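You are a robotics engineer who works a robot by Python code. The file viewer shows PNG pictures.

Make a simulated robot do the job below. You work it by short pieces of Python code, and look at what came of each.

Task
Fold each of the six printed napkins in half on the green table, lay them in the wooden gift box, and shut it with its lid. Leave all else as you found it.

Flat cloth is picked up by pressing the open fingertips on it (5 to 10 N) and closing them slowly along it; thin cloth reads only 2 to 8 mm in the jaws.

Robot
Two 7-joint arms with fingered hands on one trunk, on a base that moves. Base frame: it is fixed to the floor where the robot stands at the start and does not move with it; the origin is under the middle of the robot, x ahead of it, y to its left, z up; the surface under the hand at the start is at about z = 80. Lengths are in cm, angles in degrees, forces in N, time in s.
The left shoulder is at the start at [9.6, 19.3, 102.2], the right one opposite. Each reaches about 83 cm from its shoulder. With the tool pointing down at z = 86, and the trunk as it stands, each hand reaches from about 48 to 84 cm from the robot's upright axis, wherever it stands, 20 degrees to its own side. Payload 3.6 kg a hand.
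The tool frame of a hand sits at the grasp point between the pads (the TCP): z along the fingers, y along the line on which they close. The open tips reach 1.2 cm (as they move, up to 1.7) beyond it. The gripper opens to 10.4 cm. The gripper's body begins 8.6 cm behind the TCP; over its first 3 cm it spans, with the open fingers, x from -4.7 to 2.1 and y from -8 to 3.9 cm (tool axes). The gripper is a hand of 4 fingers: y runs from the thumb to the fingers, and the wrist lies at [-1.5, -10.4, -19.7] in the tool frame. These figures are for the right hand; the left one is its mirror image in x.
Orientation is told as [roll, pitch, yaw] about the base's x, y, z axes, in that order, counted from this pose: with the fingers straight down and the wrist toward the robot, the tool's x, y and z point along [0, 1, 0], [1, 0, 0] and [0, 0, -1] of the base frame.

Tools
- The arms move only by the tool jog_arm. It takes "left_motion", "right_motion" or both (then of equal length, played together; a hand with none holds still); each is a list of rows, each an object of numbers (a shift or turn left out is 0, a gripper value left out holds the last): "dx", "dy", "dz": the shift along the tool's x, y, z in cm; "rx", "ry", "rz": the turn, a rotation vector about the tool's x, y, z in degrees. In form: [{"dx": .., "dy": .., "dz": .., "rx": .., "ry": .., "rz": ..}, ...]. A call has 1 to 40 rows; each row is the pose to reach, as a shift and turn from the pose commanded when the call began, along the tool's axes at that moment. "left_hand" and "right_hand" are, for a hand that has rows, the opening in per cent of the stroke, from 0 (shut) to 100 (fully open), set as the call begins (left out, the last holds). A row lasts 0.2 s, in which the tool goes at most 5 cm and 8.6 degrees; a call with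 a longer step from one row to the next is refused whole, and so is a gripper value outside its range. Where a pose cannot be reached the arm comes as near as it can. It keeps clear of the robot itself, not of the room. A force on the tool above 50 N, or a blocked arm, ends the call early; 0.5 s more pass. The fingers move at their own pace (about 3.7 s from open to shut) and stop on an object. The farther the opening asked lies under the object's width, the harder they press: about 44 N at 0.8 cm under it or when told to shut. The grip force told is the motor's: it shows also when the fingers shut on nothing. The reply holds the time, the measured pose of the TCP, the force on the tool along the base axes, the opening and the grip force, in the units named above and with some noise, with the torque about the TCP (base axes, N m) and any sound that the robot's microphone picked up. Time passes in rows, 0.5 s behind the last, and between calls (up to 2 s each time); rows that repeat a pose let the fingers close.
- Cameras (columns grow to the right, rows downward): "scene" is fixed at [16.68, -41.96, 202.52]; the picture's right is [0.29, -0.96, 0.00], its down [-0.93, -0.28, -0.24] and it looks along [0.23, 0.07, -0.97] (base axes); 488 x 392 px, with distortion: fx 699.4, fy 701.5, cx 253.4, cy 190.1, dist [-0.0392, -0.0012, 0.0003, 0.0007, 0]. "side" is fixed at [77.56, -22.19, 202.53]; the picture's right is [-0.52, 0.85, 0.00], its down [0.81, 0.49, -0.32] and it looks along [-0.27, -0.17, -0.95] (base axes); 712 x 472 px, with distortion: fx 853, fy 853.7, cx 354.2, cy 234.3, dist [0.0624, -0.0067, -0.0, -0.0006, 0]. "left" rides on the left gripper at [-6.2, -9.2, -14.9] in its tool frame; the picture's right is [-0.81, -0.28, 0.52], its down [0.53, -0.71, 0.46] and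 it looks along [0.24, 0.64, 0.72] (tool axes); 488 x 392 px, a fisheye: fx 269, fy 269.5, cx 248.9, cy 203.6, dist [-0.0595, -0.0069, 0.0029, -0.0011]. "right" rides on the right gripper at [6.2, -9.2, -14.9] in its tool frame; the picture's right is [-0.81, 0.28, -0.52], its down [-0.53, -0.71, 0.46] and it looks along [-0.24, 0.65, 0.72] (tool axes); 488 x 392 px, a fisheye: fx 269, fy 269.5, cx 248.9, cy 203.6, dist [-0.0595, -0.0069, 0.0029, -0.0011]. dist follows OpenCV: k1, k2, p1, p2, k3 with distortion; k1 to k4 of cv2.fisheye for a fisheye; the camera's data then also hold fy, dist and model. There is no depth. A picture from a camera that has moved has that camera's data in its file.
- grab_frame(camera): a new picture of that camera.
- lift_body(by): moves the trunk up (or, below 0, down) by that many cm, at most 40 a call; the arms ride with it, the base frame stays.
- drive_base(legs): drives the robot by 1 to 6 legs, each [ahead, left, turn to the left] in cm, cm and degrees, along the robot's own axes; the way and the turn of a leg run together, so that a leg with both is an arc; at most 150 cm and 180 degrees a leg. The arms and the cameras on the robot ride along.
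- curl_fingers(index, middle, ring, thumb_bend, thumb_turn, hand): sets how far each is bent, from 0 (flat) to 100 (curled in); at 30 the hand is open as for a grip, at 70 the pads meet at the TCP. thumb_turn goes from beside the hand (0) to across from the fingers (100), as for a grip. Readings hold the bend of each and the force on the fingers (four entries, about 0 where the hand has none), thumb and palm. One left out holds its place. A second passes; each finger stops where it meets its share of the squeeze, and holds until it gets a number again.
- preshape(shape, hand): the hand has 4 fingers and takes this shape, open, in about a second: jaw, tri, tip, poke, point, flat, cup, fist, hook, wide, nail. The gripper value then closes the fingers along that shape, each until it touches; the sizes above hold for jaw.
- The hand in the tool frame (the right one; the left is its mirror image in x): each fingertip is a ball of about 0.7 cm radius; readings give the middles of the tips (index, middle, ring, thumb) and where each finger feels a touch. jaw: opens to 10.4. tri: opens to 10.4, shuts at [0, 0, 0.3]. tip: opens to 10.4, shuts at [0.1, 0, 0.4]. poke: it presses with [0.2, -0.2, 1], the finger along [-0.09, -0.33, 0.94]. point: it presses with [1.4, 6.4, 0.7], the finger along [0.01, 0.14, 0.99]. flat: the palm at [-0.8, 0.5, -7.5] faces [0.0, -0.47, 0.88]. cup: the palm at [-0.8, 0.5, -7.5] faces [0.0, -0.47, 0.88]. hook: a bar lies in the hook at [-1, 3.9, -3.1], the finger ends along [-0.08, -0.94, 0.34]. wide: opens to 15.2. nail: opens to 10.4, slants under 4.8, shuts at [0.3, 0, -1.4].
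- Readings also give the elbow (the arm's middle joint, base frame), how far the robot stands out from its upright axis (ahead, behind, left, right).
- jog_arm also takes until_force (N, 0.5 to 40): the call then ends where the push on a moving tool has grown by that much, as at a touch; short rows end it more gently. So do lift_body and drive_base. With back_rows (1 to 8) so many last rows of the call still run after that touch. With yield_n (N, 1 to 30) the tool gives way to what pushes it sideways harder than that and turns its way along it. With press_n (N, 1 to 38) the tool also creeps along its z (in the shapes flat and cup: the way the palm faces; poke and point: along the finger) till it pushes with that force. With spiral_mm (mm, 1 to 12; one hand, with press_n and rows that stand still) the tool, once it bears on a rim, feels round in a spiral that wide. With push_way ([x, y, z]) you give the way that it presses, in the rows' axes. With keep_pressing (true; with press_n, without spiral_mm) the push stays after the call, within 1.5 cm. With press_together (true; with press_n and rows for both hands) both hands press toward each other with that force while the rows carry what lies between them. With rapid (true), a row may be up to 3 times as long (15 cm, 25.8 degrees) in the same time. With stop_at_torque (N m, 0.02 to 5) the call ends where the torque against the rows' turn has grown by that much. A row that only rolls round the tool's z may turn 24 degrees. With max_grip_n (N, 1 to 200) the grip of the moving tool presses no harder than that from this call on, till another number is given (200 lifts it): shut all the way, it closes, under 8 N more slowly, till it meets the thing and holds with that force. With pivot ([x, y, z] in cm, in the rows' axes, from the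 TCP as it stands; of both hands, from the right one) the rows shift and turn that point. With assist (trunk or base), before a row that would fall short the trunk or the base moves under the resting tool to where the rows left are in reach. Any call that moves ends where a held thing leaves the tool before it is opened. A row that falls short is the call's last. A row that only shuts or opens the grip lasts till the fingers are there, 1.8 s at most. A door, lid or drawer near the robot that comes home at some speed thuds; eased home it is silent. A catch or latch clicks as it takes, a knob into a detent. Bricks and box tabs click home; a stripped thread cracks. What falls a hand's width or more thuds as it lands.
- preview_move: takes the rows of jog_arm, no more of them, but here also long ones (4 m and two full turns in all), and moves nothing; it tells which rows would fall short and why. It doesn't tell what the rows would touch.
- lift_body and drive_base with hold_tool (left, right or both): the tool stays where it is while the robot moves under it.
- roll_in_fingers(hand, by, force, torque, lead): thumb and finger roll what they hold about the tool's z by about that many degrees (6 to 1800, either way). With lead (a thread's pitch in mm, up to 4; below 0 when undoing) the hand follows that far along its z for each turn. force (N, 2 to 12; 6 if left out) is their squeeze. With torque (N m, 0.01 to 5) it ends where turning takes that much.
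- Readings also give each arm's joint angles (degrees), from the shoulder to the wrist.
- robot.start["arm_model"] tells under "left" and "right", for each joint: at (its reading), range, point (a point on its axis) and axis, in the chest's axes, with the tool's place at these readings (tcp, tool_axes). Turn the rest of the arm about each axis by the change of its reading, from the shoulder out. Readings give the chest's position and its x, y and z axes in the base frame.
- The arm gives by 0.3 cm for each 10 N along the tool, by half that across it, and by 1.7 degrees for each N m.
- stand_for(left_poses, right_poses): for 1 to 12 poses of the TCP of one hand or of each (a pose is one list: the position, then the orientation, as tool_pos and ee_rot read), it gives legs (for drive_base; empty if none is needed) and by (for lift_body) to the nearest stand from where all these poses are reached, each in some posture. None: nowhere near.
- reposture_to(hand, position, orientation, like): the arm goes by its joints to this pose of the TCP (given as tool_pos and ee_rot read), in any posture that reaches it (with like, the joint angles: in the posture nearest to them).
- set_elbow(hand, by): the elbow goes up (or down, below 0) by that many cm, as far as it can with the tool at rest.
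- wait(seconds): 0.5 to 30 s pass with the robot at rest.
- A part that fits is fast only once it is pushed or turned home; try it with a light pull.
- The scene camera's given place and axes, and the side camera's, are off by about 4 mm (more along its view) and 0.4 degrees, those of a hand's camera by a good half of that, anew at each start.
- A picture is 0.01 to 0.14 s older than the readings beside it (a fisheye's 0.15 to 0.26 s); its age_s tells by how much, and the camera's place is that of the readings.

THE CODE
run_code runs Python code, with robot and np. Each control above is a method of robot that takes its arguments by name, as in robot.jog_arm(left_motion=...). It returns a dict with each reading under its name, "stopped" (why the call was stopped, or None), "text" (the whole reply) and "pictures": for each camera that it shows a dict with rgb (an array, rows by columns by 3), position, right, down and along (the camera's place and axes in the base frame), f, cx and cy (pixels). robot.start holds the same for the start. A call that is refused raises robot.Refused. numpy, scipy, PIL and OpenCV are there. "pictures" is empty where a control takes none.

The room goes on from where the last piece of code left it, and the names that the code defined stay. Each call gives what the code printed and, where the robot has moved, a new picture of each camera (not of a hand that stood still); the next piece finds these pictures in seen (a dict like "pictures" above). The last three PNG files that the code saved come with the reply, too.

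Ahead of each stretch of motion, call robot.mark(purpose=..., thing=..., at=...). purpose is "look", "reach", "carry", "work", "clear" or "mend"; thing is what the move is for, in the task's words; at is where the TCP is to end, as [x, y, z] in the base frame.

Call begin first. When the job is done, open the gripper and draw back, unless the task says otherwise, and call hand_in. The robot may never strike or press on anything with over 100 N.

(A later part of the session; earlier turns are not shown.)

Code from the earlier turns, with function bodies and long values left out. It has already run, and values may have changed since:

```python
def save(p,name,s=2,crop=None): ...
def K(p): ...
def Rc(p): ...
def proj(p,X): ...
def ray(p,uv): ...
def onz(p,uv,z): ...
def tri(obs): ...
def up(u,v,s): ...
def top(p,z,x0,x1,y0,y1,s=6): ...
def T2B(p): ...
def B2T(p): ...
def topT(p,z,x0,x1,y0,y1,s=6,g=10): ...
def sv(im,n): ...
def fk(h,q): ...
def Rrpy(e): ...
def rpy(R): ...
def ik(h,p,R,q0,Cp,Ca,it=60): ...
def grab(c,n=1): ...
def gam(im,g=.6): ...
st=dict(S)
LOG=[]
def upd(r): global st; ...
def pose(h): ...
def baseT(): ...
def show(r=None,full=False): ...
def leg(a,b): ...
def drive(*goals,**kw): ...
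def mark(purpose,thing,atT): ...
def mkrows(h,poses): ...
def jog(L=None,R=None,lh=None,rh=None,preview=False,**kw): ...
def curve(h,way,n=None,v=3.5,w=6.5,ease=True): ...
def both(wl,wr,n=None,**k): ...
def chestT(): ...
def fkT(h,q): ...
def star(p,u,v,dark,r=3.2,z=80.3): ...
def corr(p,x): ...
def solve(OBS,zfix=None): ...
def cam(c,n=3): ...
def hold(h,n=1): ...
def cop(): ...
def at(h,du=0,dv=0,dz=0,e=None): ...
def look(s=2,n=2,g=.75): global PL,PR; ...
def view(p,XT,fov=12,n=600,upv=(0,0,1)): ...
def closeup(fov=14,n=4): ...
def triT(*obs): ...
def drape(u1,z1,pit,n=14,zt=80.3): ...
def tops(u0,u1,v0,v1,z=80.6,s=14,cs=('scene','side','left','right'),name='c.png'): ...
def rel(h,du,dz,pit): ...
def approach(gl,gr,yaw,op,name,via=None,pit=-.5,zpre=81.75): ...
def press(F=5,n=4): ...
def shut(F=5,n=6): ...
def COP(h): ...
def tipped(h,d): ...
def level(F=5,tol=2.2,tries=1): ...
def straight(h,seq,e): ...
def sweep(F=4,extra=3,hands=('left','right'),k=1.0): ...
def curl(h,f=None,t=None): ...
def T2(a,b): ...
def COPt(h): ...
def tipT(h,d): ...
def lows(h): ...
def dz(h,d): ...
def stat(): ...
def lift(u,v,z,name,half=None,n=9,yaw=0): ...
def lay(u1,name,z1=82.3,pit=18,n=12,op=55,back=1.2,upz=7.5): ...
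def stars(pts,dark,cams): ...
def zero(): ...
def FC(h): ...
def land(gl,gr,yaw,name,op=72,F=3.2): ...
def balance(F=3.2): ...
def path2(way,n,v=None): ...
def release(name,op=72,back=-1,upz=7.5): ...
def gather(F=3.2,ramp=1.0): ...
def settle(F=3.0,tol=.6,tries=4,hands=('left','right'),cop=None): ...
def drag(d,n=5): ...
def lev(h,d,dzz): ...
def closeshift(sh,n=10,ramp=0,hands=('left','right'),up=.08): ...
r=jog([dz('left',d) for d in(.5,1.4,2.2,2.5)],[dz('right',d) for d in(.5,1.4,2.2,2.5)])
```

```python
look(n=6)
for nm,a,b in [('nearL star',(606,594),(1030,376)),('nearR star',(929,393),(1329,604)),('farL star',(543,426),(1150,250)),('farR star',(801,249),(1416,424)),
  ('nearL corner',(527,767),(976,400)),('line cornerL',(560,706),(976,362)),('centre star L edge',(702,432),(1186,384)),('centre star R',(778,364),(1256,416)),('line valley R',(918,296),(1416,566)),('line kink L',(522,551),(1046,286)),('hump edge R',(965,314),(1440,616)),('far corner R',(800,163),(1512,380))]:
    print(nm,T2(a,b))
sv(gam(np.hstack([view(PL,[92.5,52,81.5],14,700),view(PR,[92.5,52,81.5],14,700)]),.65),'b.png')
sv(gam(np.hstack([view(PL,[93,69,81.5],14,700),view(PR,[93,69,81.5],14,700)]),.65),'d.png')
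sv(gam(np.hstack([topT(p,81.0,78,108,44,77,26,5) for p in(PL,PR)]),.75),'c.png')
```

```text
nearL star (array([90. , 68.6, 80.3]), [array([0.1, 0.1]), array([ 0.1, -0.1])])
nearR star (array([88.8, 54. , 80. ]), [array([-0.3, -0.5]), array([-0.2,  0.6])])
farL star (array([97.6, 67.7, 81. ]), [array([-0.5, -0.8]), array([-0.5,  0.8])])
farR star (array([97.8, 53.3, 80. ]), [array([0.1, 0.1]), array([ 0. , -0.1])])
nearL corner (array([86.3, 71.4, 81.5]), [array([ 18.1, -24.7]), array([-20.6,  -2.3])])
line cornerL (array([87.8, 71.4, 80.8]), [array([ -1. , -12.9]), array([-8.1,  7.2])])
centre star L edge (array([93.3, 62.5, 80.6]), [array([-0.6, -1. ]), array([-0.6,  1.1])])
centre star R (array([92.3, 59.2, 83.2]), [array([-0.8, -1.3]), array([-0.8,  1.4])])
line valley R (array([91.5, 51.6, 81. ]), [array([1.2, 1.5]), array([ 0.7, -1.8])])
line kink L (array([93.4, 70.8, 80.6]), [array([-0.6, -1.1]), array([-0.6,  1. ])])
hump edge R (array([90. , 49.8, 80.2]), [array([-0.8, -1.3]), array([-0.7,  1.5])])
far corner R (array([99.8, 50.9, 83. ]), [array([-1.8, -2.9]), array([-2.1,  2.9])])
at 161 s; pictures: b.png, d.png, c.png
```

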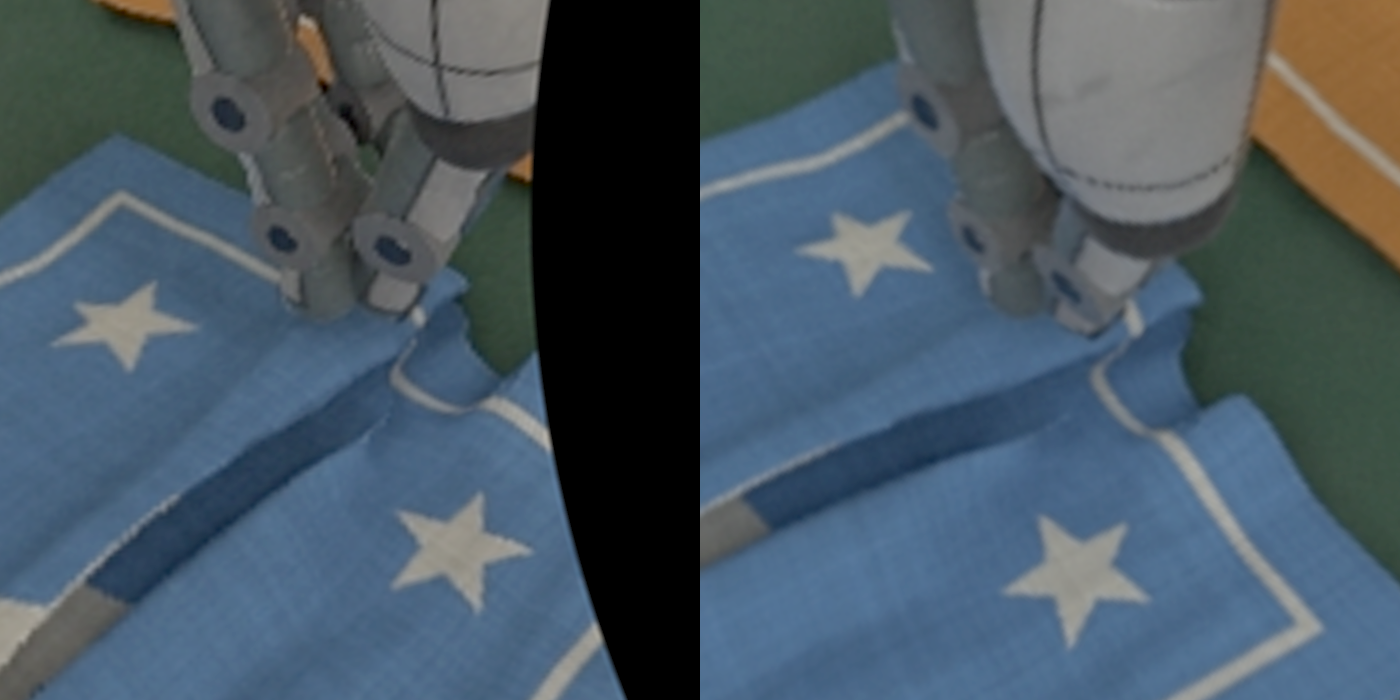

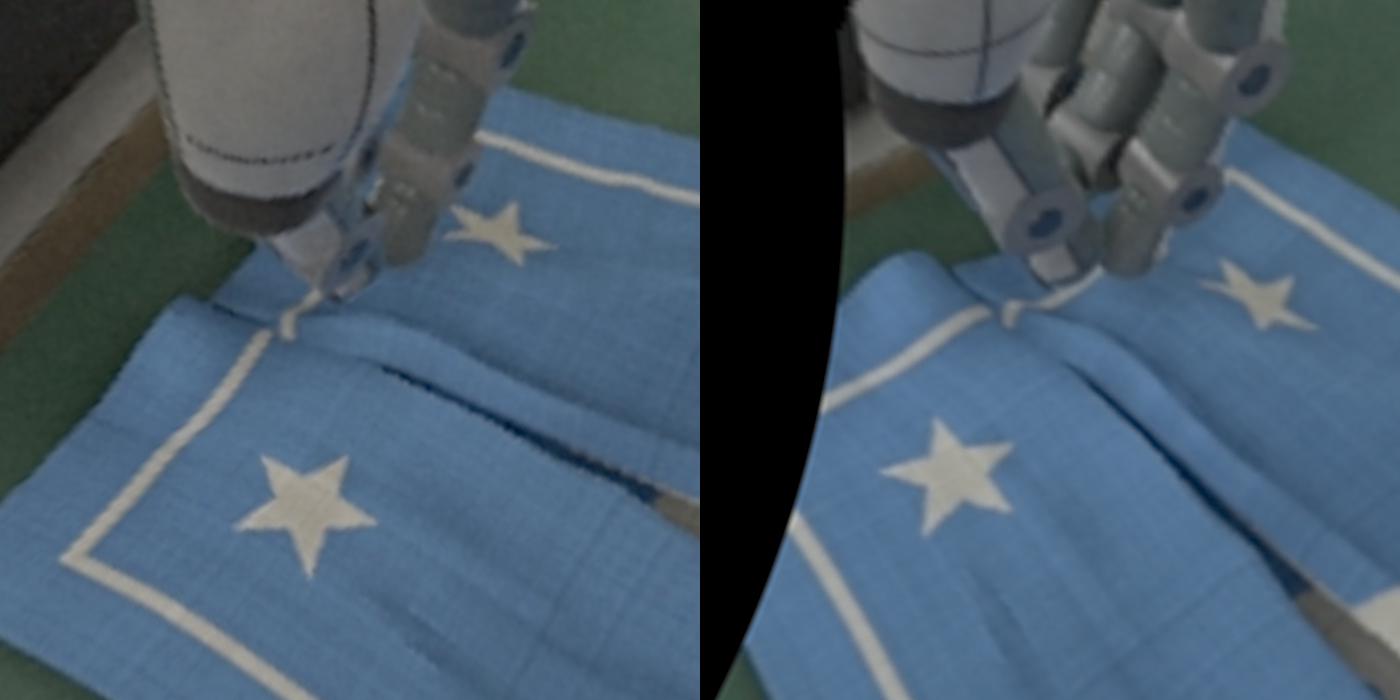

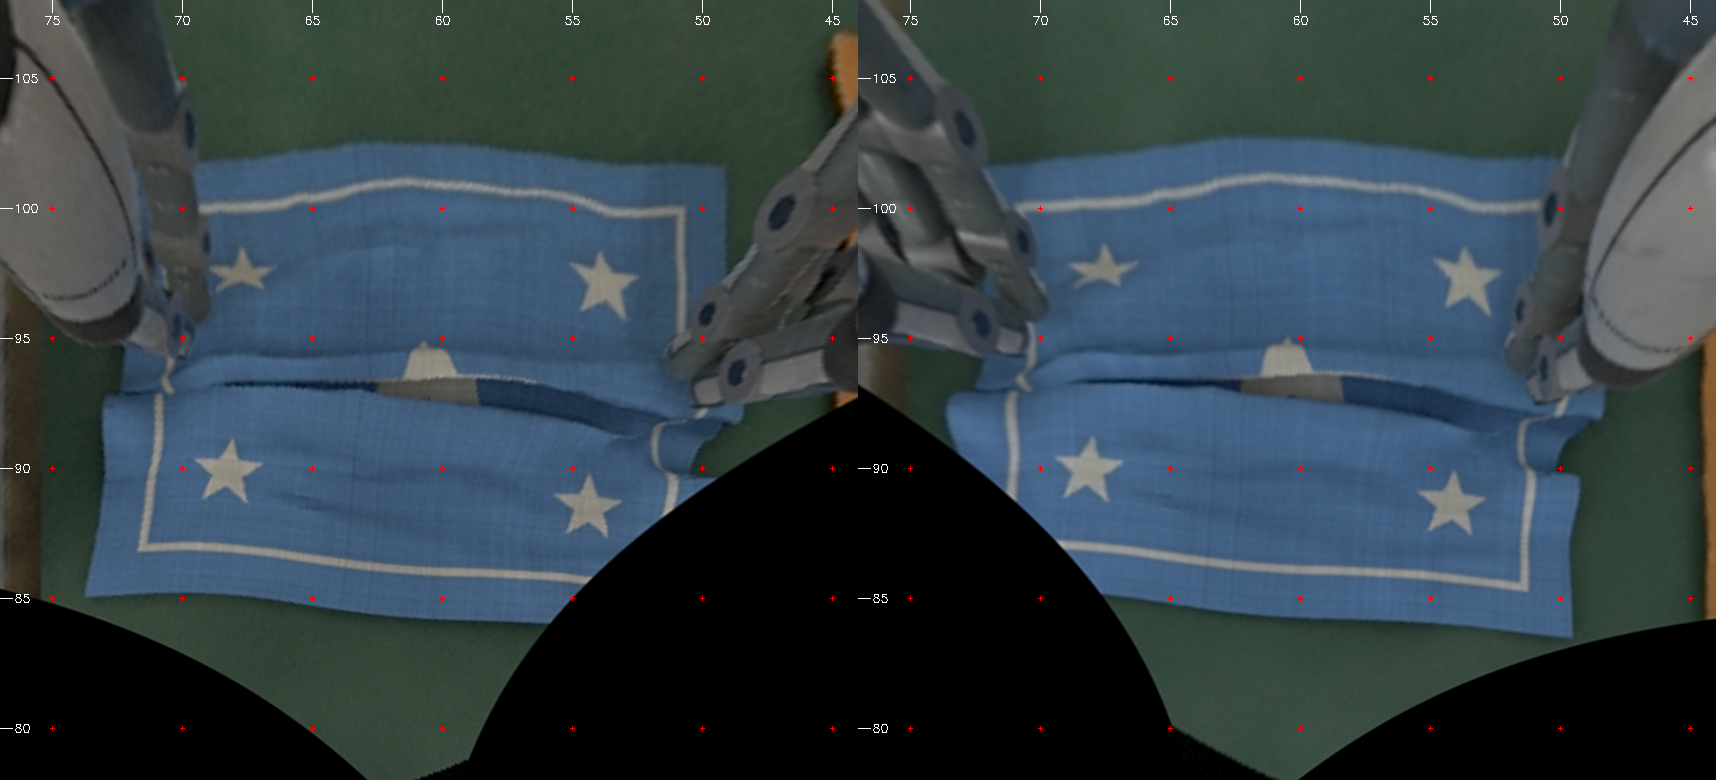

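```python
rows=[]
for l in LOG:
    for h in('left','right'):
        if h+'_fingertips' in l and l.get(h+'_shape')=='jaw' and max(l[h+'_finger forces'])<.15 and l[h+'_opening']>.3:
            t=np.array(l[h+'_fingertips']);rows.append((l[h+'_opening'],h,t[:,1].round(2).tolist(),t[:,2].round(2).tolist(),l[h+'_bend']))
seen_=set()
for r_ in sorted(rows,key=lambda x:x[0]):
    k=(round(r_[0]*2),r_[1])
    if k in seen_: continue
    seen_.add(k);print(r_)
```

```text
(0.32, 'left', [1.5, 0.8, 0.54, 0.09], [0.26, 0.38, -0.01, 0.26], [65.0, 70.0, 70.0, 70.0, 100.0])
(0.9, 'right', [0.15, 0.71, 0.0, -1.84], [0.32, 0.21, -0.05, 0.23], [71.0, 70.0, 72.0, 62.0, 100.0])
(1.13, 'left', [0.6, 1.66, 0.79, -0.45], [0.38, 0.24, -0.01, -0.03], [70.0, 63.0, 69.0, 66.0, 100.0])
(1.33, 'right', [2.09, 1.4, 1.59, 1.59], [0.17, 0.14, -0.03, -0.59], [61.0, 67.0, 63.0, 74.0, 100.0])
(1.65, 'left', [0.48, 1.33, 0.65, -2.93], [0.34, 0.51, 0.12, 0.33], [70.0, 66.0, 70.0, 55.0, 100.0])
(2.61, 'right', [1.77, 1.52, 1.23, -2.66], [0.5, 0.42, 0.02, 0.29], [61.0, 63.0, 66.0, 56.0, 100.0])
(2.61, 'left', [2.04, 2.26, 0.86, -1.79], [0.43, 0.36, 0.0, 0.32], [60.0, 58.0, 69.0, 61.0, 100.0])
(3.51, 'right', [3.2, 2.53, 2.42, -2.21], [0.34, 0.36, 0.0, 0.21], [50.0, 56.0, 57.0, 58.0, 100.0])
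(3.57, 'left', [2.61, 2.53, 2.58, -2.6], [0.42, 0.45, 0.01, 0.28], [56.0, 56.0, 56.0, 57.0, 100.0])
(3.83, 'right', [2.57, 2.65, 2.7, -2.69], [0.44, 0.4, 0.0, 0.38], [56.0, 55.0, 55.0, 55.0, 100.0])
(4.67, 'right', [2.97, 2.97, 3.08, -3.2], [0.42, 0.41, 0.01, 0.31], [52.0, 52.0, 52.0, 51.0, 100.0])
(4.67, 'left', [3.01, 3.11, 3.1, -3.14], [0.44, 0.43, 0.05, 0.31], [52.0, 52.0, 52.0, 52.0, 100.0])
(4.76, 'right', [3.12, 2.97, 3.08, -3.2], [0.45, 0.41, 0.01, 0.31], [52.0, 52.0, 52.0, 51.0, 100.0])
(5.51, 'right', [3.5, 3.61, 3.64, -3.63], [0.42, 0.39, 0.05, 0.32], [48.0, 48.0, 48.0, 49.0, 100.0])
(5.54, 'left', [3.57, 3.48, 3.59, -3.72], [0.41, 0.39, 0.06, 0.22], [48.0, 48.0, 48.0, 50.0, 100.0])
(5.8, 'right', [3.57, 3.64, 3.6, -3.72], [0.3, 0.39, -0.03, 0.21], [48.0, 48.0, 48.0, 47.0, 100.0])
(5.8, 'left', [3.52, 3.59, 3.64, -3.59], [0.44, 0.35, -0.01, 0.35], [48.0, 48.0, 48.0, 47.0, 100.0])
(6.38, 'right', [3.89, 3.94, 4.01, -3.98], [0.44, 0.46, -0.01, 0.35], [45.0, 45.0, 45.0, 46.0, 99.0])
(7.28, 'left', [4.45, 4.45, 4.5, -4.5], [0.34, 0.35, -0.03, 0.27], [41.0, 41.0, 42.0, 42.0, 99.0])
(7.31, 'right', [4.47, 4.48, 4.52, -4.59], [0.4, 0.36, -0.04, 0.26], [41.0, 41.0, 41.0, 43.0, 99.0])
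(10.38, 'left', [5.8, 5.96, 6.05, -5.86], [0.27, 0.35, 0.02, 0.21], [30.0, 30.0, 30.0, 30.0, 97.0])
(10.38, 'right', [5.78, 5.97, 5.9, -5.86], [0.31, 0.36, -0.04, 0.2], [30.0, 30.0, 30.0, 30.0, 97.0])
at 161 s; pictures: none, as the robot has not moved
```

```python
zero()
mark('mend','blue napkin',[92.6,60.5,81.2])
L,R=both([[93.3,69.5,83.0,0,-.55,-3],[93.3,69.5,81.5,0,-.55,-3]],[[91.9,51.6,83.0,0,-.55,-3],[91.9,51.6,81.5,0,-.55,-3]],n=7)
r=jog(L,R,lh=35,rh=35);print(r['stopped'],[FC(h) for h in('left','right')])
r=jog([dz('left',-.22)],[dz('right',-.22)]);print([(pose(h)[0].round(2),FC(h)) for h in('left','right')])
```

```text
None [(0.0, -3.9), (0.4, -2.7)]
[(array([93.31, 69.42, 81.29]), (-0.4, 2.3)), (array([91.86, 51.54, 81.29]), (0.4, -3.3))]
at 163 s; pictures: scene, right, left, side
```

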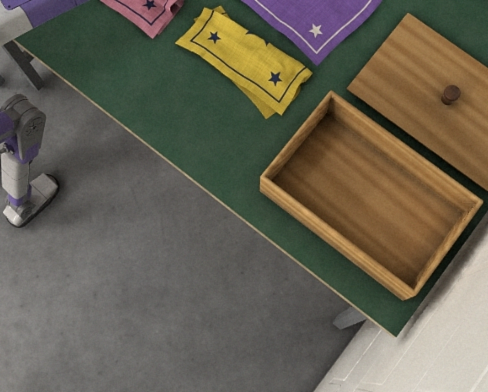

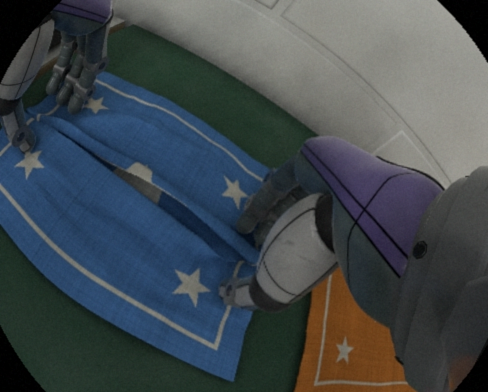

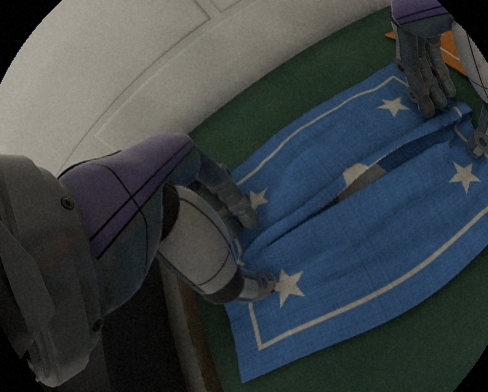

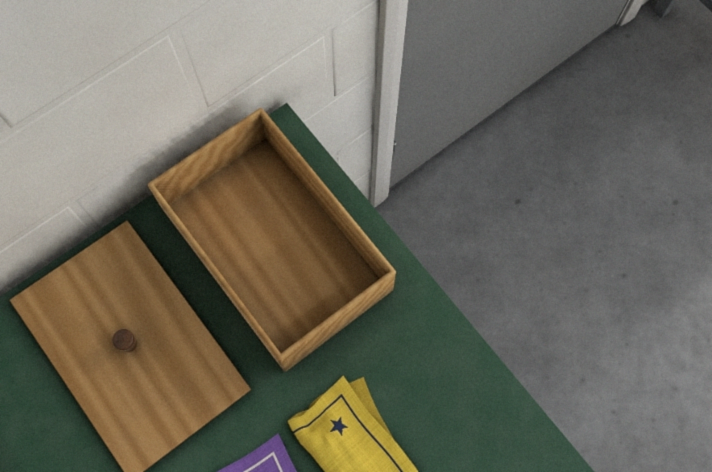

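```python
r=jog([dz('left',-.2)],[dz('right',-.16)]);print([(pose(h)[0].round(2),FC(h)) for h in('left','right')])
settle(2.5,.8,2)
r=jog(hold('left',11),hold('right',11),lh=100,rh=100,press_n=2.5,max_grip_n=10)
print(r['stopped'],[st[h+'_fingertips'] for h in('left','right')]);stat()
look(n=4)
sv(gam(np.hstack([topT(p,80.5,76,110,44,77,26,5) for p in(PL,PR)]),.75),'c.png')
```

```text
[(array([93.29, 69.41, 81.22]), (1.7, 1.9)), (array([91.84, 51.56, 81.22]), (2.6, -2.8))]
settle 0 {'left': (np.float64(81.22), np.float64(-0.3), (1.7, 1.9)), 'right': (np.float64(81.22), np.float64(-0.4), (2.6, -2.8))}
None [[[-0.55, 5.86, 0.34], [1.1, 5.92, 0.41], [2.83, 5.91, -0.05], [-0.07, -6.04, 0.24]], [[0.59, 5.93, 0.3], [-1.1, 5.72, 0.39], [-2.82, 5.85, 0.09], [0.06, -5.87, 0.09]]]
   left [93.31 69.44 81.14] [-0.1 -0.6 -3. ] F [ 1.3 -0.4  2.3] cop 9.6 lows [80.16 80.09 80.55 80.14] ff [0.0, 0.0, 0.0, 0.1, 0.0, 0.0]
   right [91.93 51.55 81.13] [-0.2 -0.6 -3. ] F [1.4 0.2 2.9] cop 6.4 lows [80.19 80.1  80.41 80.28] ff [0.0, 0.0, 0.0, 0.0, 0.0, 0.0]
at 167 s; pictures: scene, right, left, side, a.png, c.png
```

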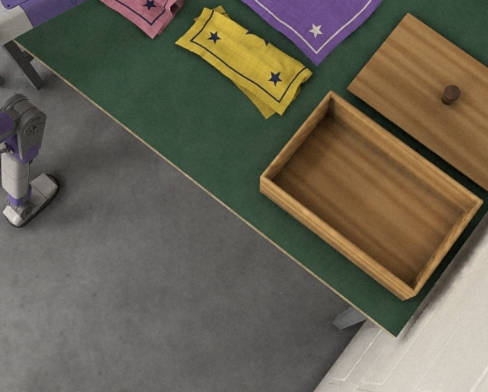

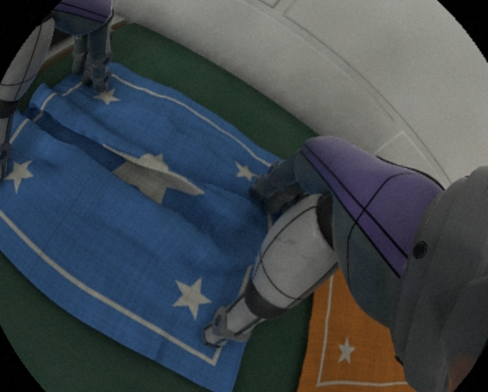

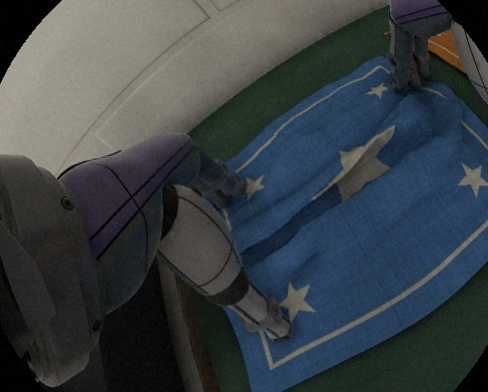

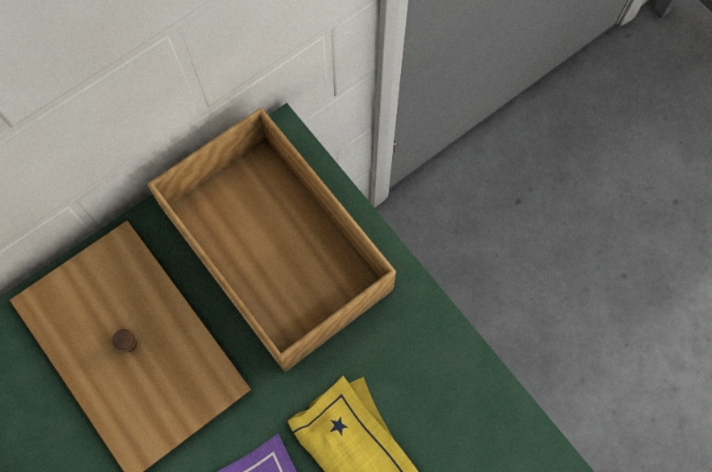

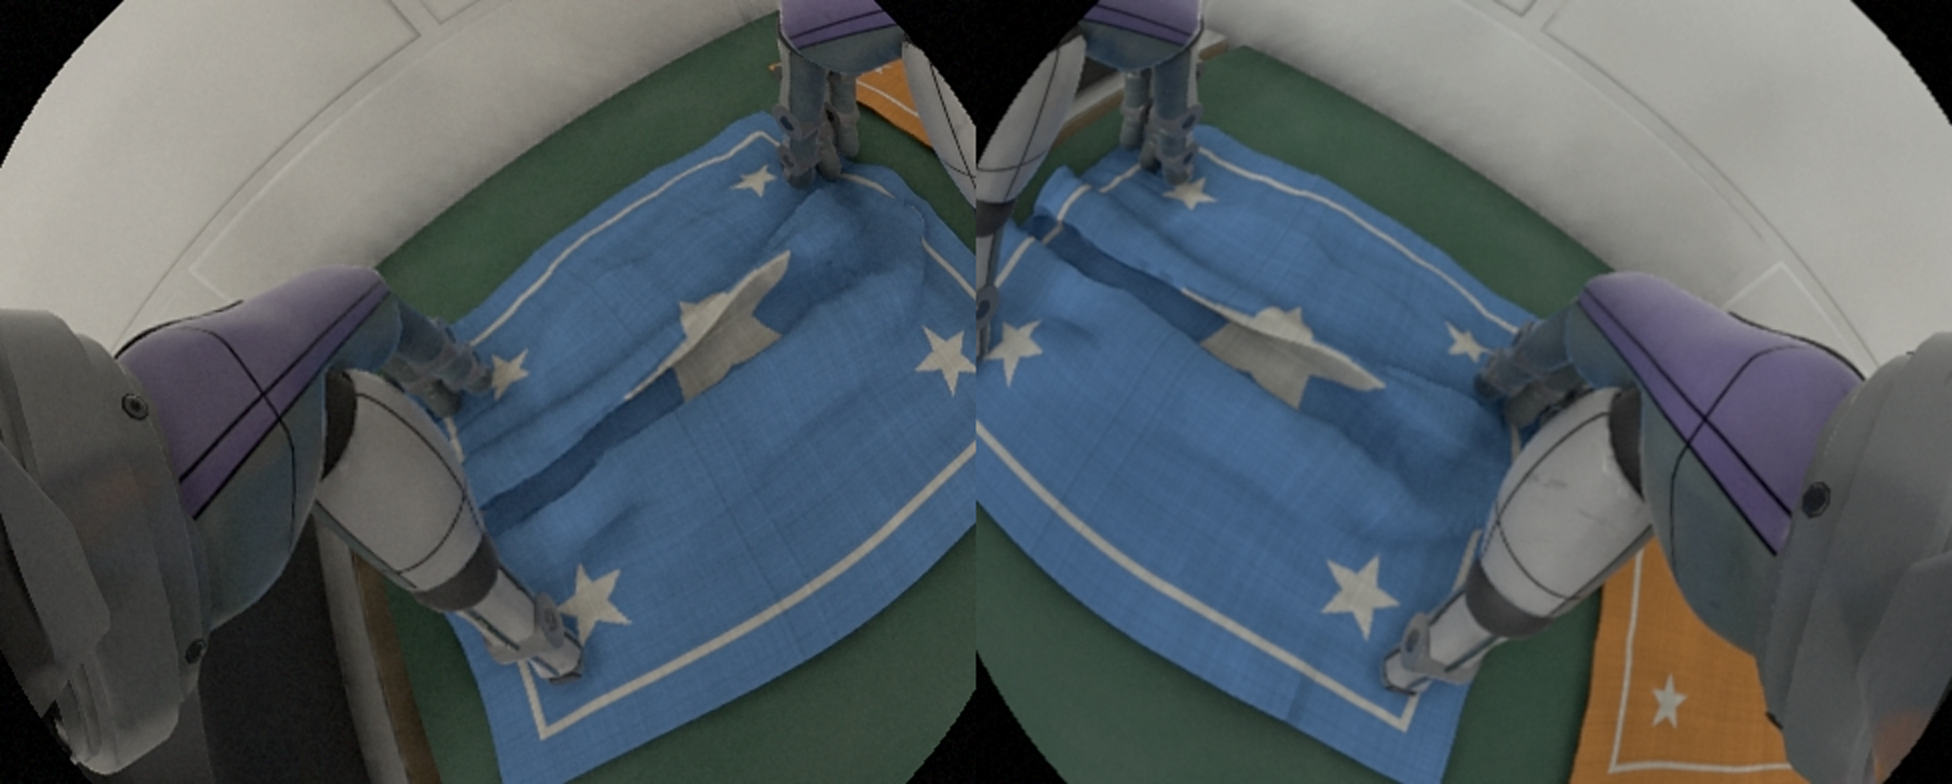

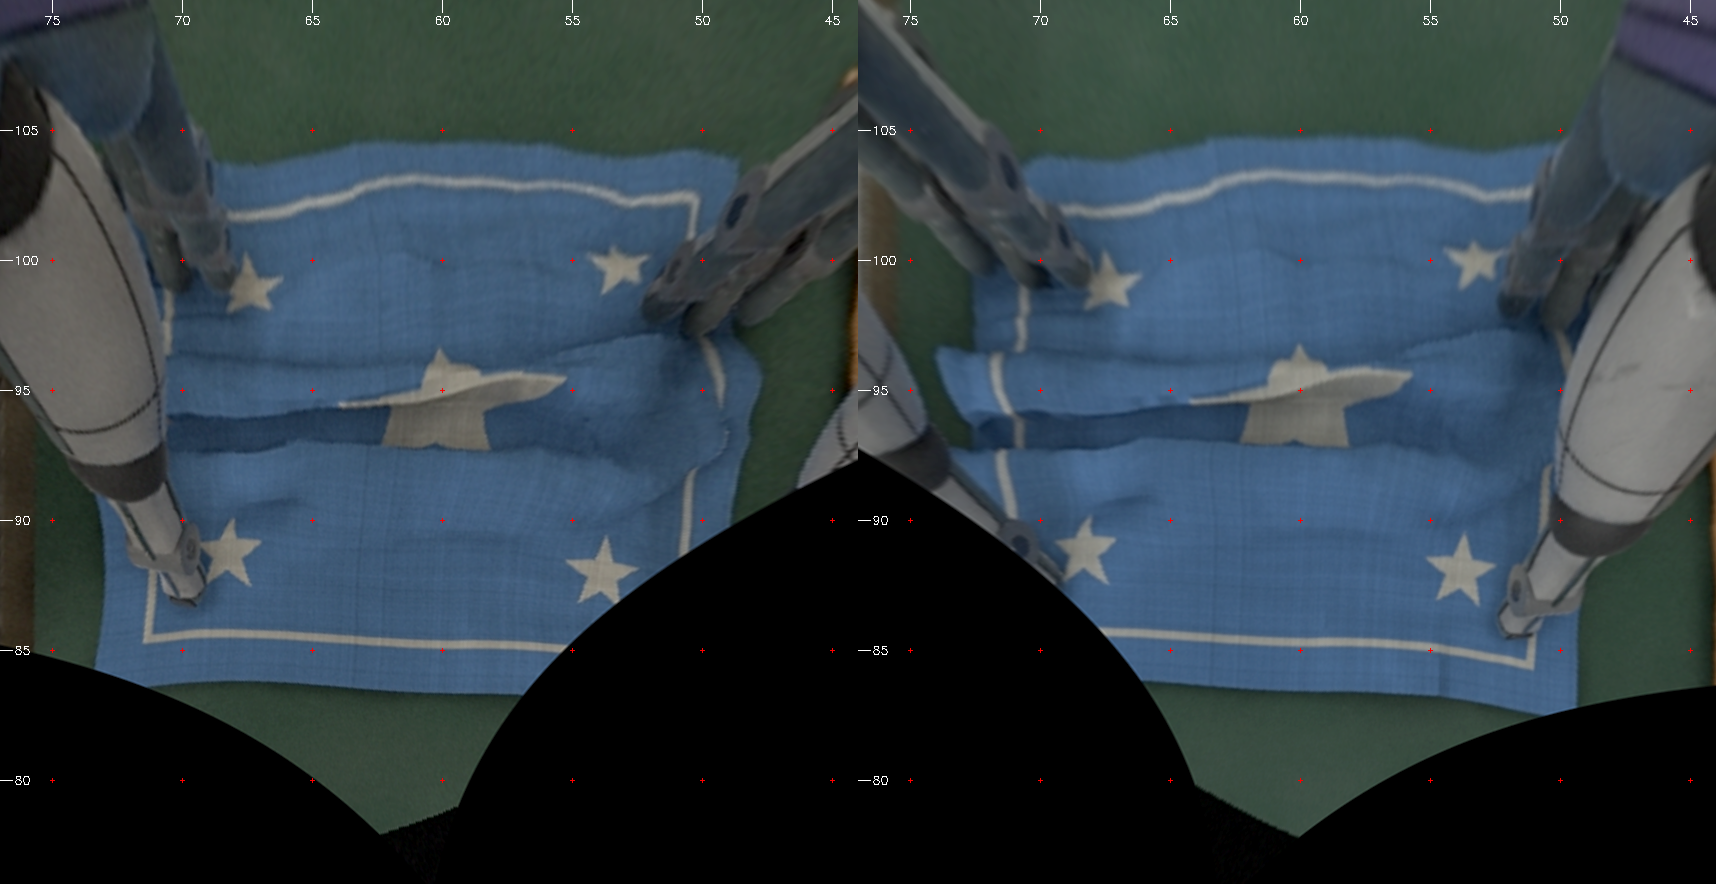

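```python
for nm,a,b in [('nearL star',(592,601),(1014,349)),('nearR star',(946,356),(1360,594)),('farL star',(507,373),(1189,192)),('farR star',(754,182),(1466,342)),
  ('star L tip',(627,397),(1184,289)),('star R tip',(788,252),(1384,385)),('star top tip',(680,302),(1302,308)),('star lowL',(684,400),(1203,346)),('star lowR',(779,337),(1297,408)),('star notch',(726,362),(1254,368))]:
    print(nm,T2(a,b))
sv(gam(np.vstack([np.hstack([view(PL,[93,52,81],15,600),view(PR,[93,52,81],15,600)]),np.hstack([view(PL,[94,69,81],15,600),view(PR,[94,69,81],15,600)])]),.65),'b.png')
```

```text
nearL star (array([88.7, 68.2, 80.5]), [array([0.1, 0.2]), array([ 0.1, -0.2])])
nearR star (array([88.1, 53.8, 80.3]), [array([-0.2, -0.2]), array([-0.1,  0.3])])
farL star (array([98.9, 67.3, 80.6]), [array([-0.5, -0.7]), array([-0.4,  0.7])])
farR star (array([99.8, 53.3, 80.5]), [array([-0.8, -1.1]), array([-0.8,  1.1])])
star L tip (array([94. , 63.9, 81.2]), [array([-0.6, -0.9]), array([-0.5,  0.8])])
star R tip (array([94.7, 55.9, 81.6]), [array([-0.6, -0.9]), array([-0.6,  0.9])])
star top tip (array([97.1, 60. , 80.1]), [array([-0.6, -0.9]), array([-0.6,  0.9])])
star lowL (array([93.3, 62.3, 80. ]), [array([-0.1, -0.2]), array([-0.1,  0.2])])
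star lowR (array([93. , 58.1, 80.2]), [array([-0.5, -0.8]), array([-0.5,  0.8])])
star notch (array([93.6, 60.2, 80. ]), [array([-0.5, -0.7]), array([-0.4,  0.7])])
at 167 s; pictures: b.png
```

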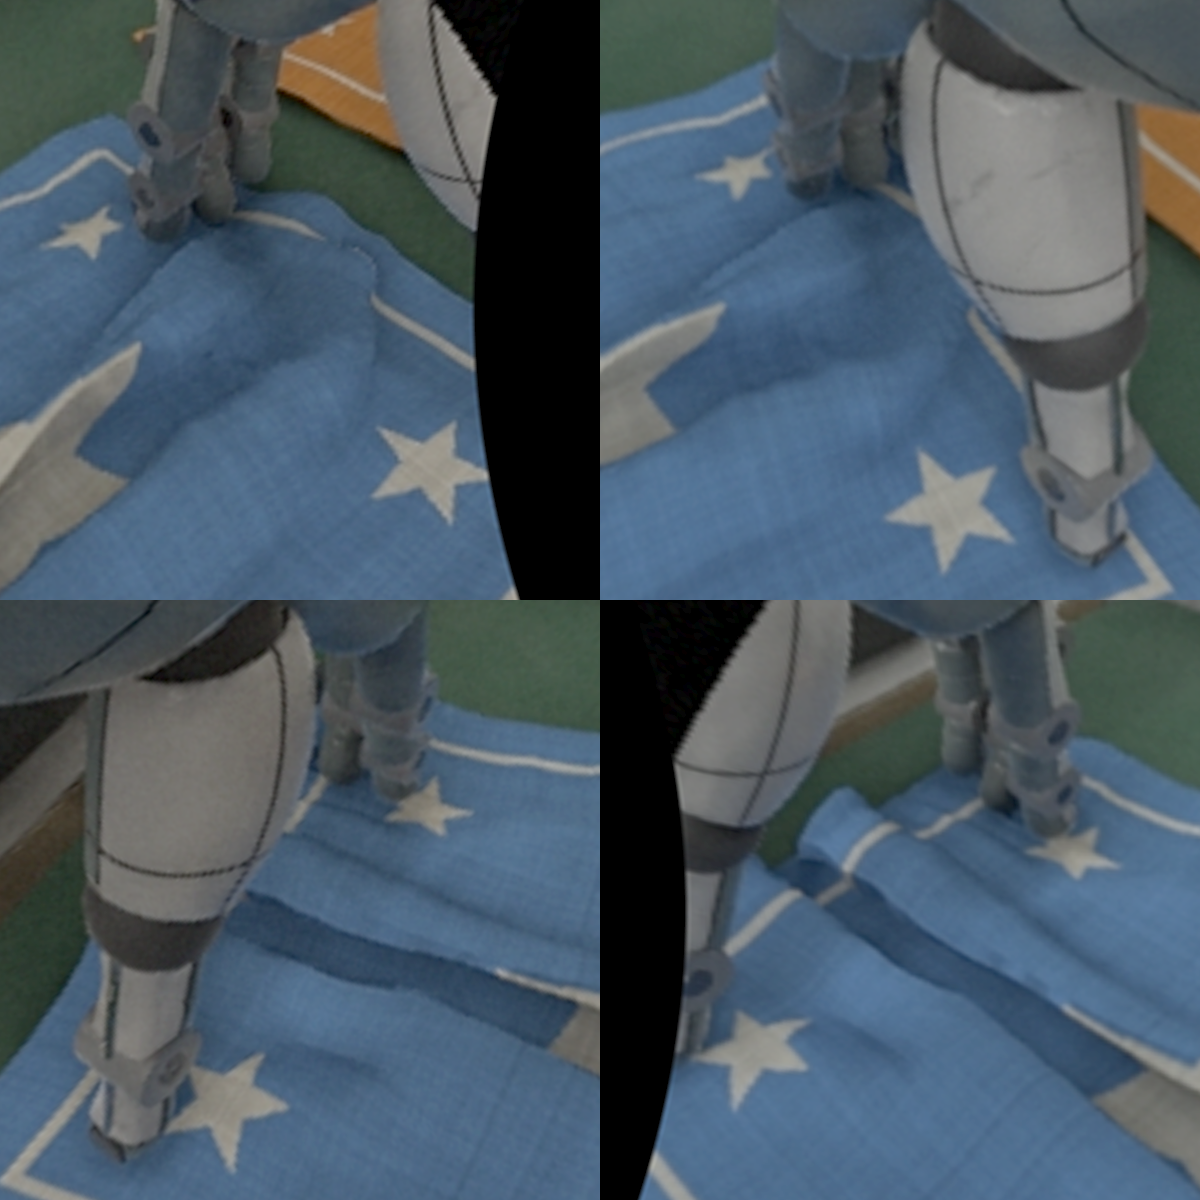

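```python
mark('mend','blue napkin',[96.5,60.5,81.7])
M=[]
for h,d in(('left',4.6),('right',3.4)):
    p,R=pose(h);y=np.array([np.cos(np.radians(-3)),np.sin(np.radians(-3)),0]);W=[]
    for s,pi in[(0,2.2),(.06,5),(.25,5),(.55,5),(.82,5),(.96,5),(1,5)]:
        z=81.10+5.9*(np.sin(np.radians(pi))+np.sin(np.radians(.6)))
        W.append((np.r_[p[:2],z]+y*d*s,Rrpy([0,pi,-3])))
    M.append(W)
r=jog(*M);print(r['stopped'],[FC(h) for h in('left','right')]);stat()
look(n=4)
sv(gam(np.hstack([topT(p,80.5,76,112,44,77,24,5) for p in(PL,PR)]),.75),'c.png')
```

```text
None [(4.0, 4.6), (3.1, 5.5)]
   left [97.78 69.24 81.73] [ 0.2  4.9 -2.8] F [-2.5  0.6  3.8] cop 5.2 lows [80.19 80.13 80.58 81.31] ff [0.1, 0.1, 0.0, 0.1, 0.0, 0.0]
   right [95.19 51.4  81.75] [-0.1  5.  -2.9] F [-2.2  0.3  2.9] cop 6.5 lows [80.23 80.16 80.46 81.47] ff [0.1, 0.0, 0.1, 0.0, 0.1, 0.0]
at 169 s; pictures: scene, right, left, side, a.png, c.png
```

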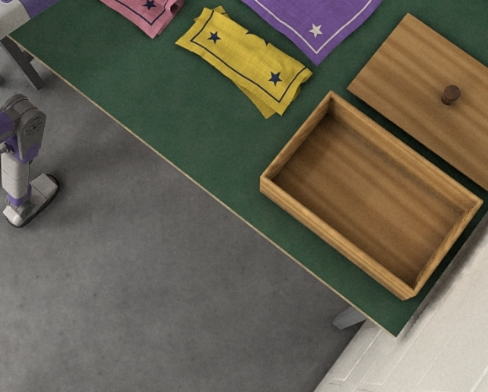

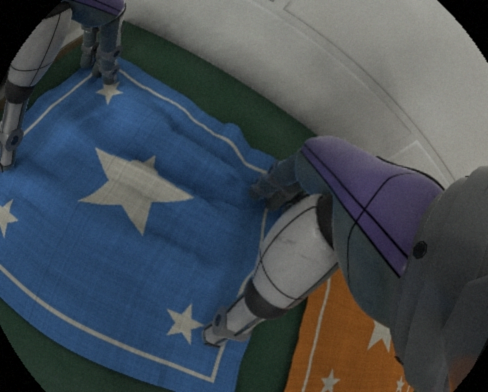

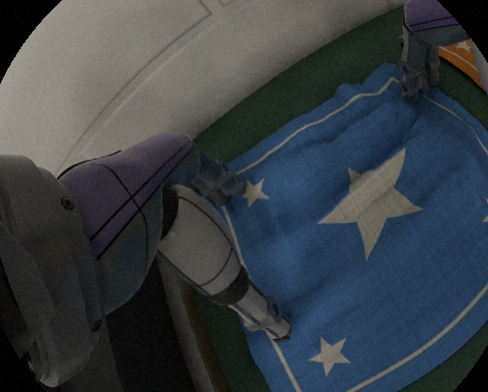

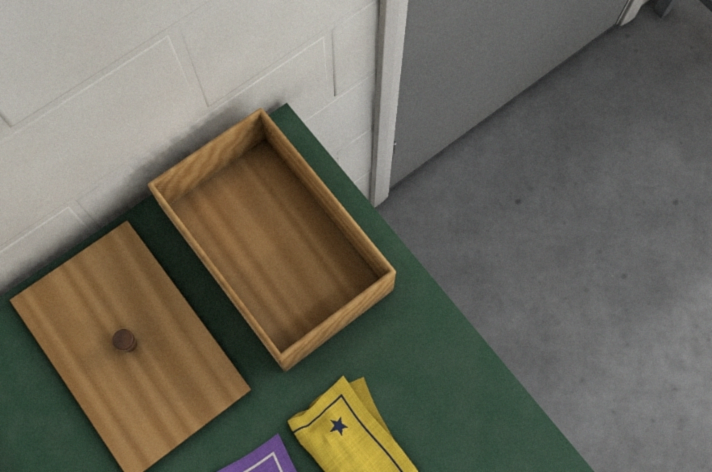

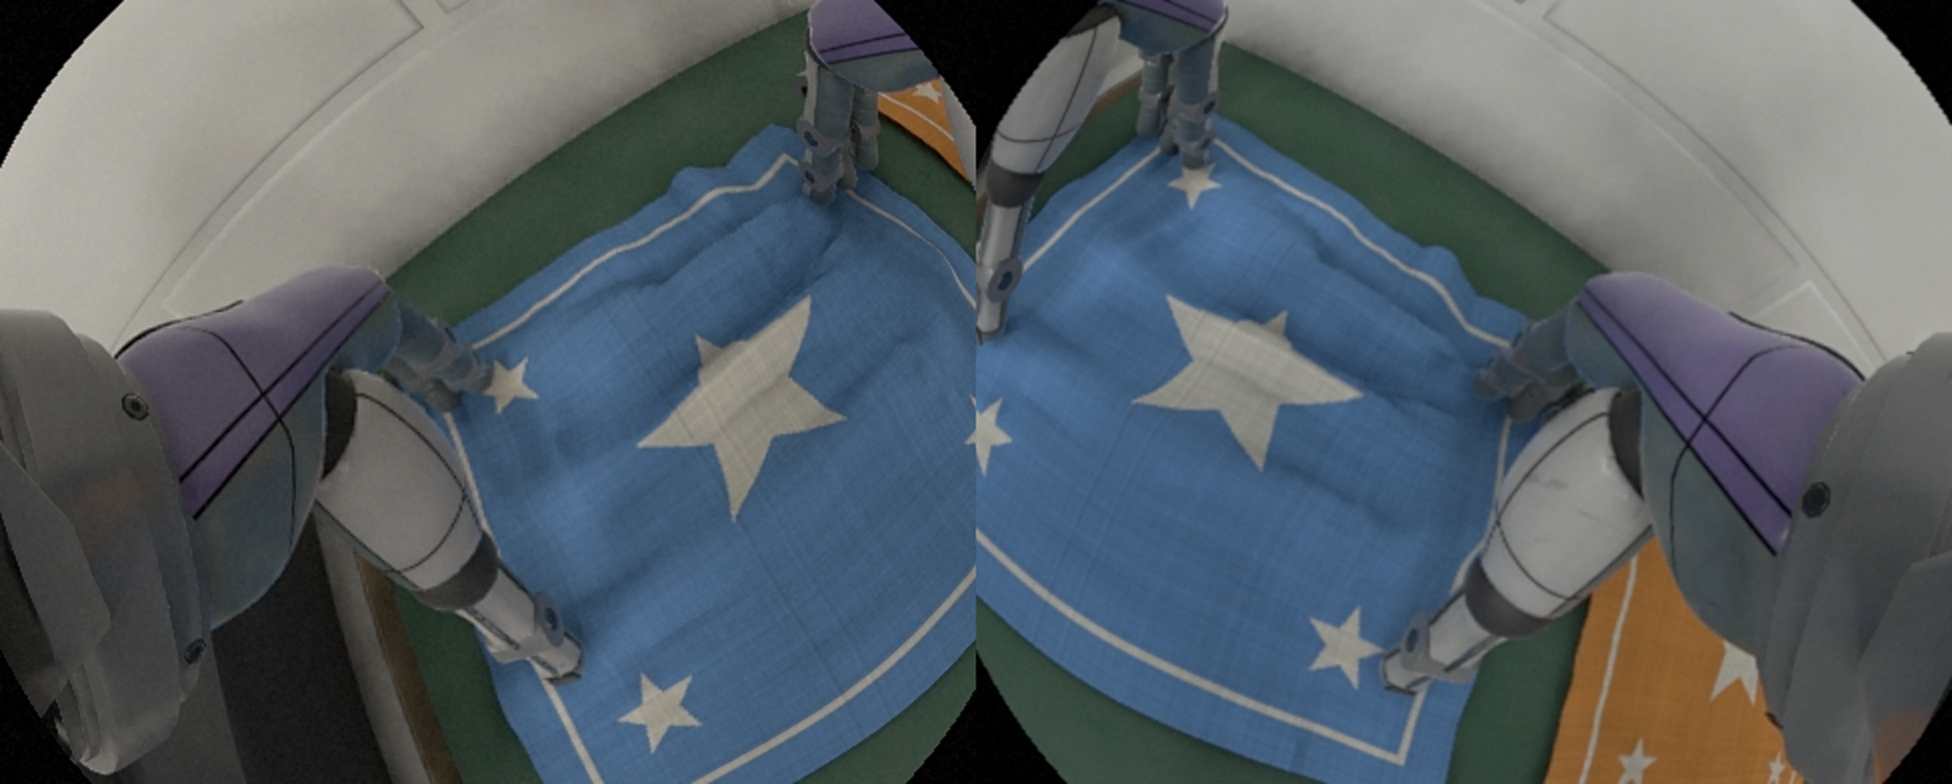

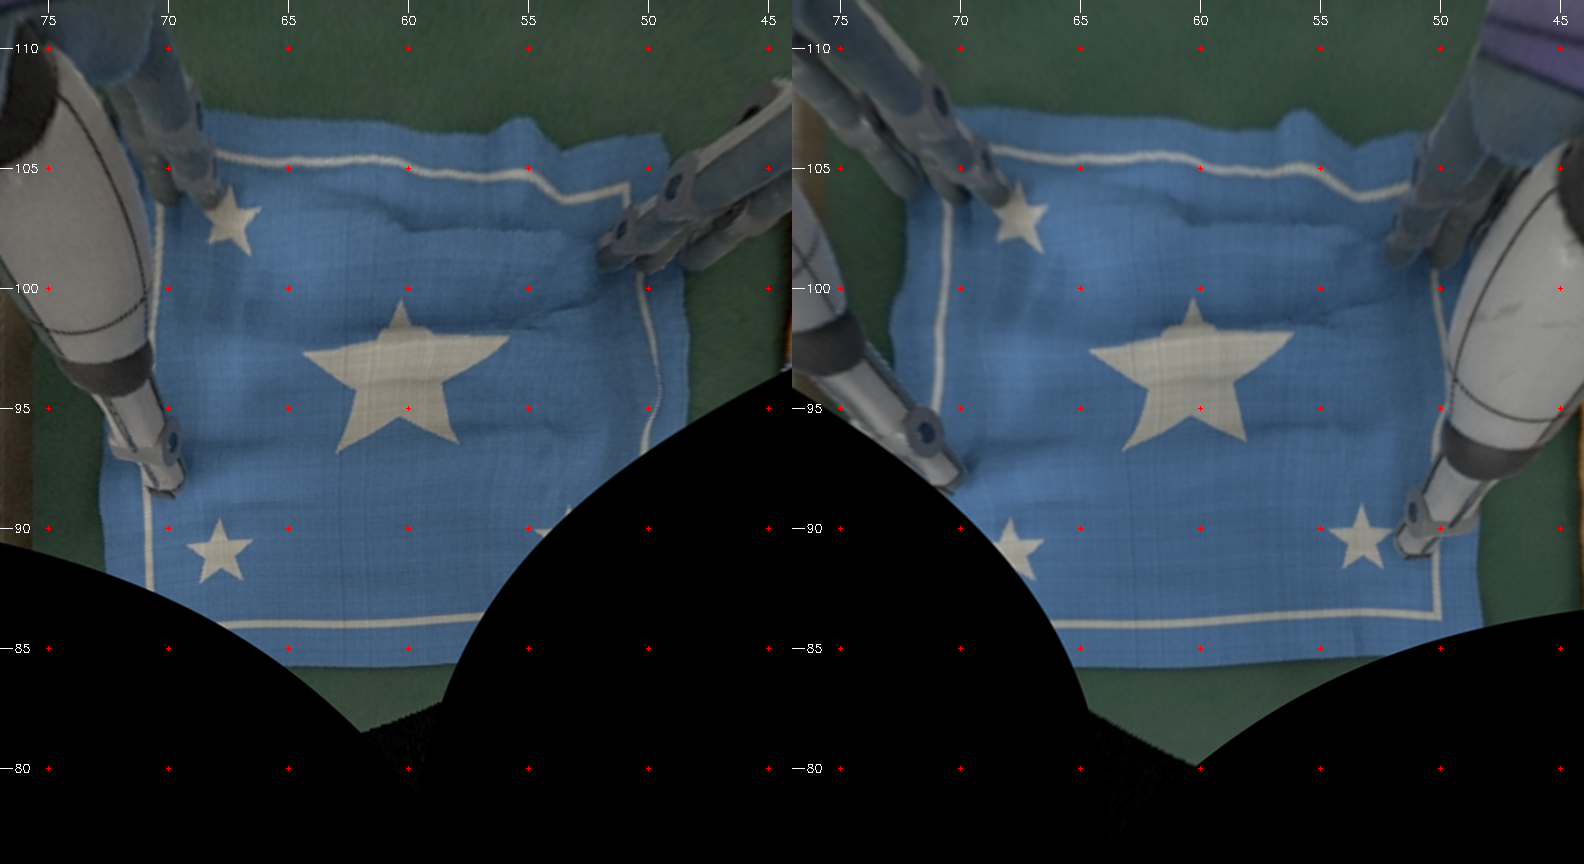

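```python
mark('reach','blue napkin',[96.3,60.4,81.2])
pl,pr=pose('left')[0],pose('right')[0]
L,R=both([[pl[0]-.1,pl[1],82.4,0,3,-2],[96.2,69.3,82.3,0,-.55,0],[96.0,69.3,81.5,0,-.55,0]],[[pr[0],pr[1],82.4,0,3,-2],[96.5,51.6,82.3,0,-.55,0],[96.6,51.6,81.5,0,-.55,0]],n=7)
r=jog(L,R,lh=72,rh=72);zero();print(r['stopped'],[pose(h)[0].round(2) for h in('left','right')])
mark('work','blue napkin',[96.3,60.4,81.2])
r=jog([(np.r_[pose('left')[0][:2],81.08],Rrpy([0,-.6,0]))],[(np.r_[pose('right')[0][:2],81.1],Rrpy([0,-.6,0]))])
print([(pose(h)[0].round(2),FC(h)) for h in('left','right')]);stat()
```

```text
None [array([96.12, 69.33, 81.31]), array([96.73, 51.6 , 81.27])]
[(array([96.14, 69.31, 81.21]), (2.3, 1.0)), (array([96.68, 51.55, 81.21]), (1.2, -3.4))]
   left [96.14 69.31 81.21] [-0.2 -0.5  0.2] F [ 0.1 -0.1  2. ] cop 2.0 lows [80.21 80.11 80.54 80.05] ff [0.1, 0.1, 0.0, 0.0, 0.1, 0.1]
   right [96.68 51.55 81.21] [-0.1 -0.7  0.2] F [0.2 0.2 1.6] cop -3.4 lows [80.16 80.2  80.57 80.16] ff [0.0, 0.0, 0.0, 0.0, 0.0, 0.1]
at 172 s; pictures: scene, right, left, side
```

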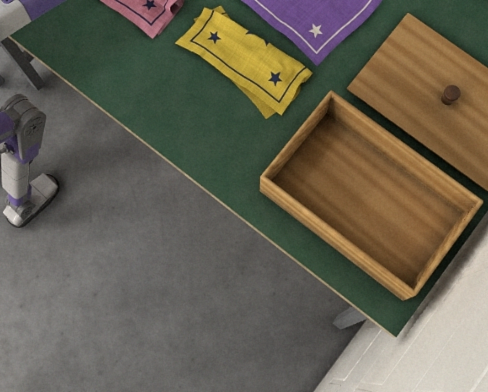

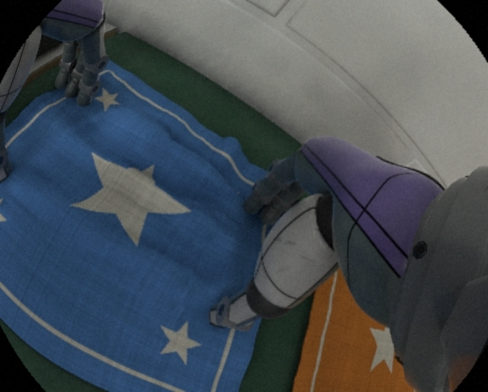

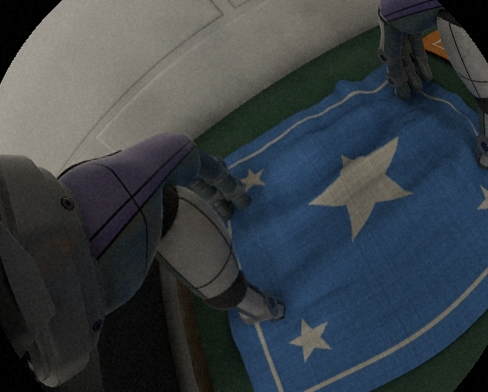

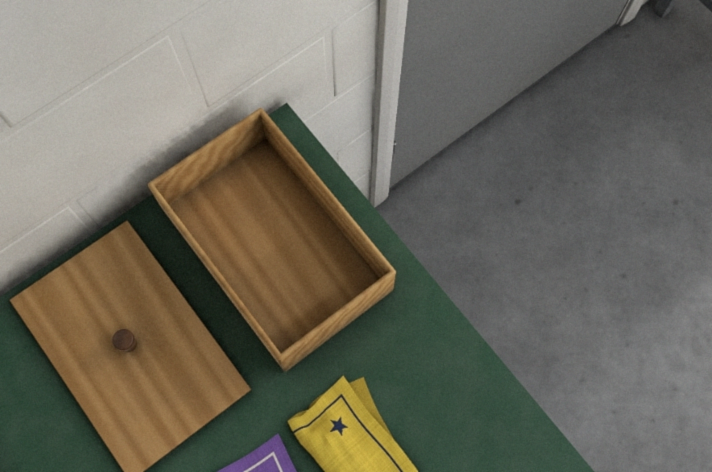

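```python
r=jog([lev('left',-.06,-.05)],[lev('right',.25,-.1)]);print([(pose(h)[0].round(2),FC(h)) for h in('left','right')])
settle(3.2,.6,3)
if all(2.4<FC(h)[0]<4 and abs(FC(h)[1])<2.6 for h in('left','right')):
    gather(3.2,0)
    closeup(16)
```

```text
[(array([96.14, 69.3 , 81.2 ]), (3.8, 0.1)), (array([96.66, 51.56, 81.15]), (2.2, 3.7))]
settle 2 {'left': (np.float64(81.22), np.float64(-0.7), (4.4, -2.7)), 'right': (np.float64(81.2), np.float64(-0.5), (3.4, 2.2))}
at 175 s; pictures: scene, side
```

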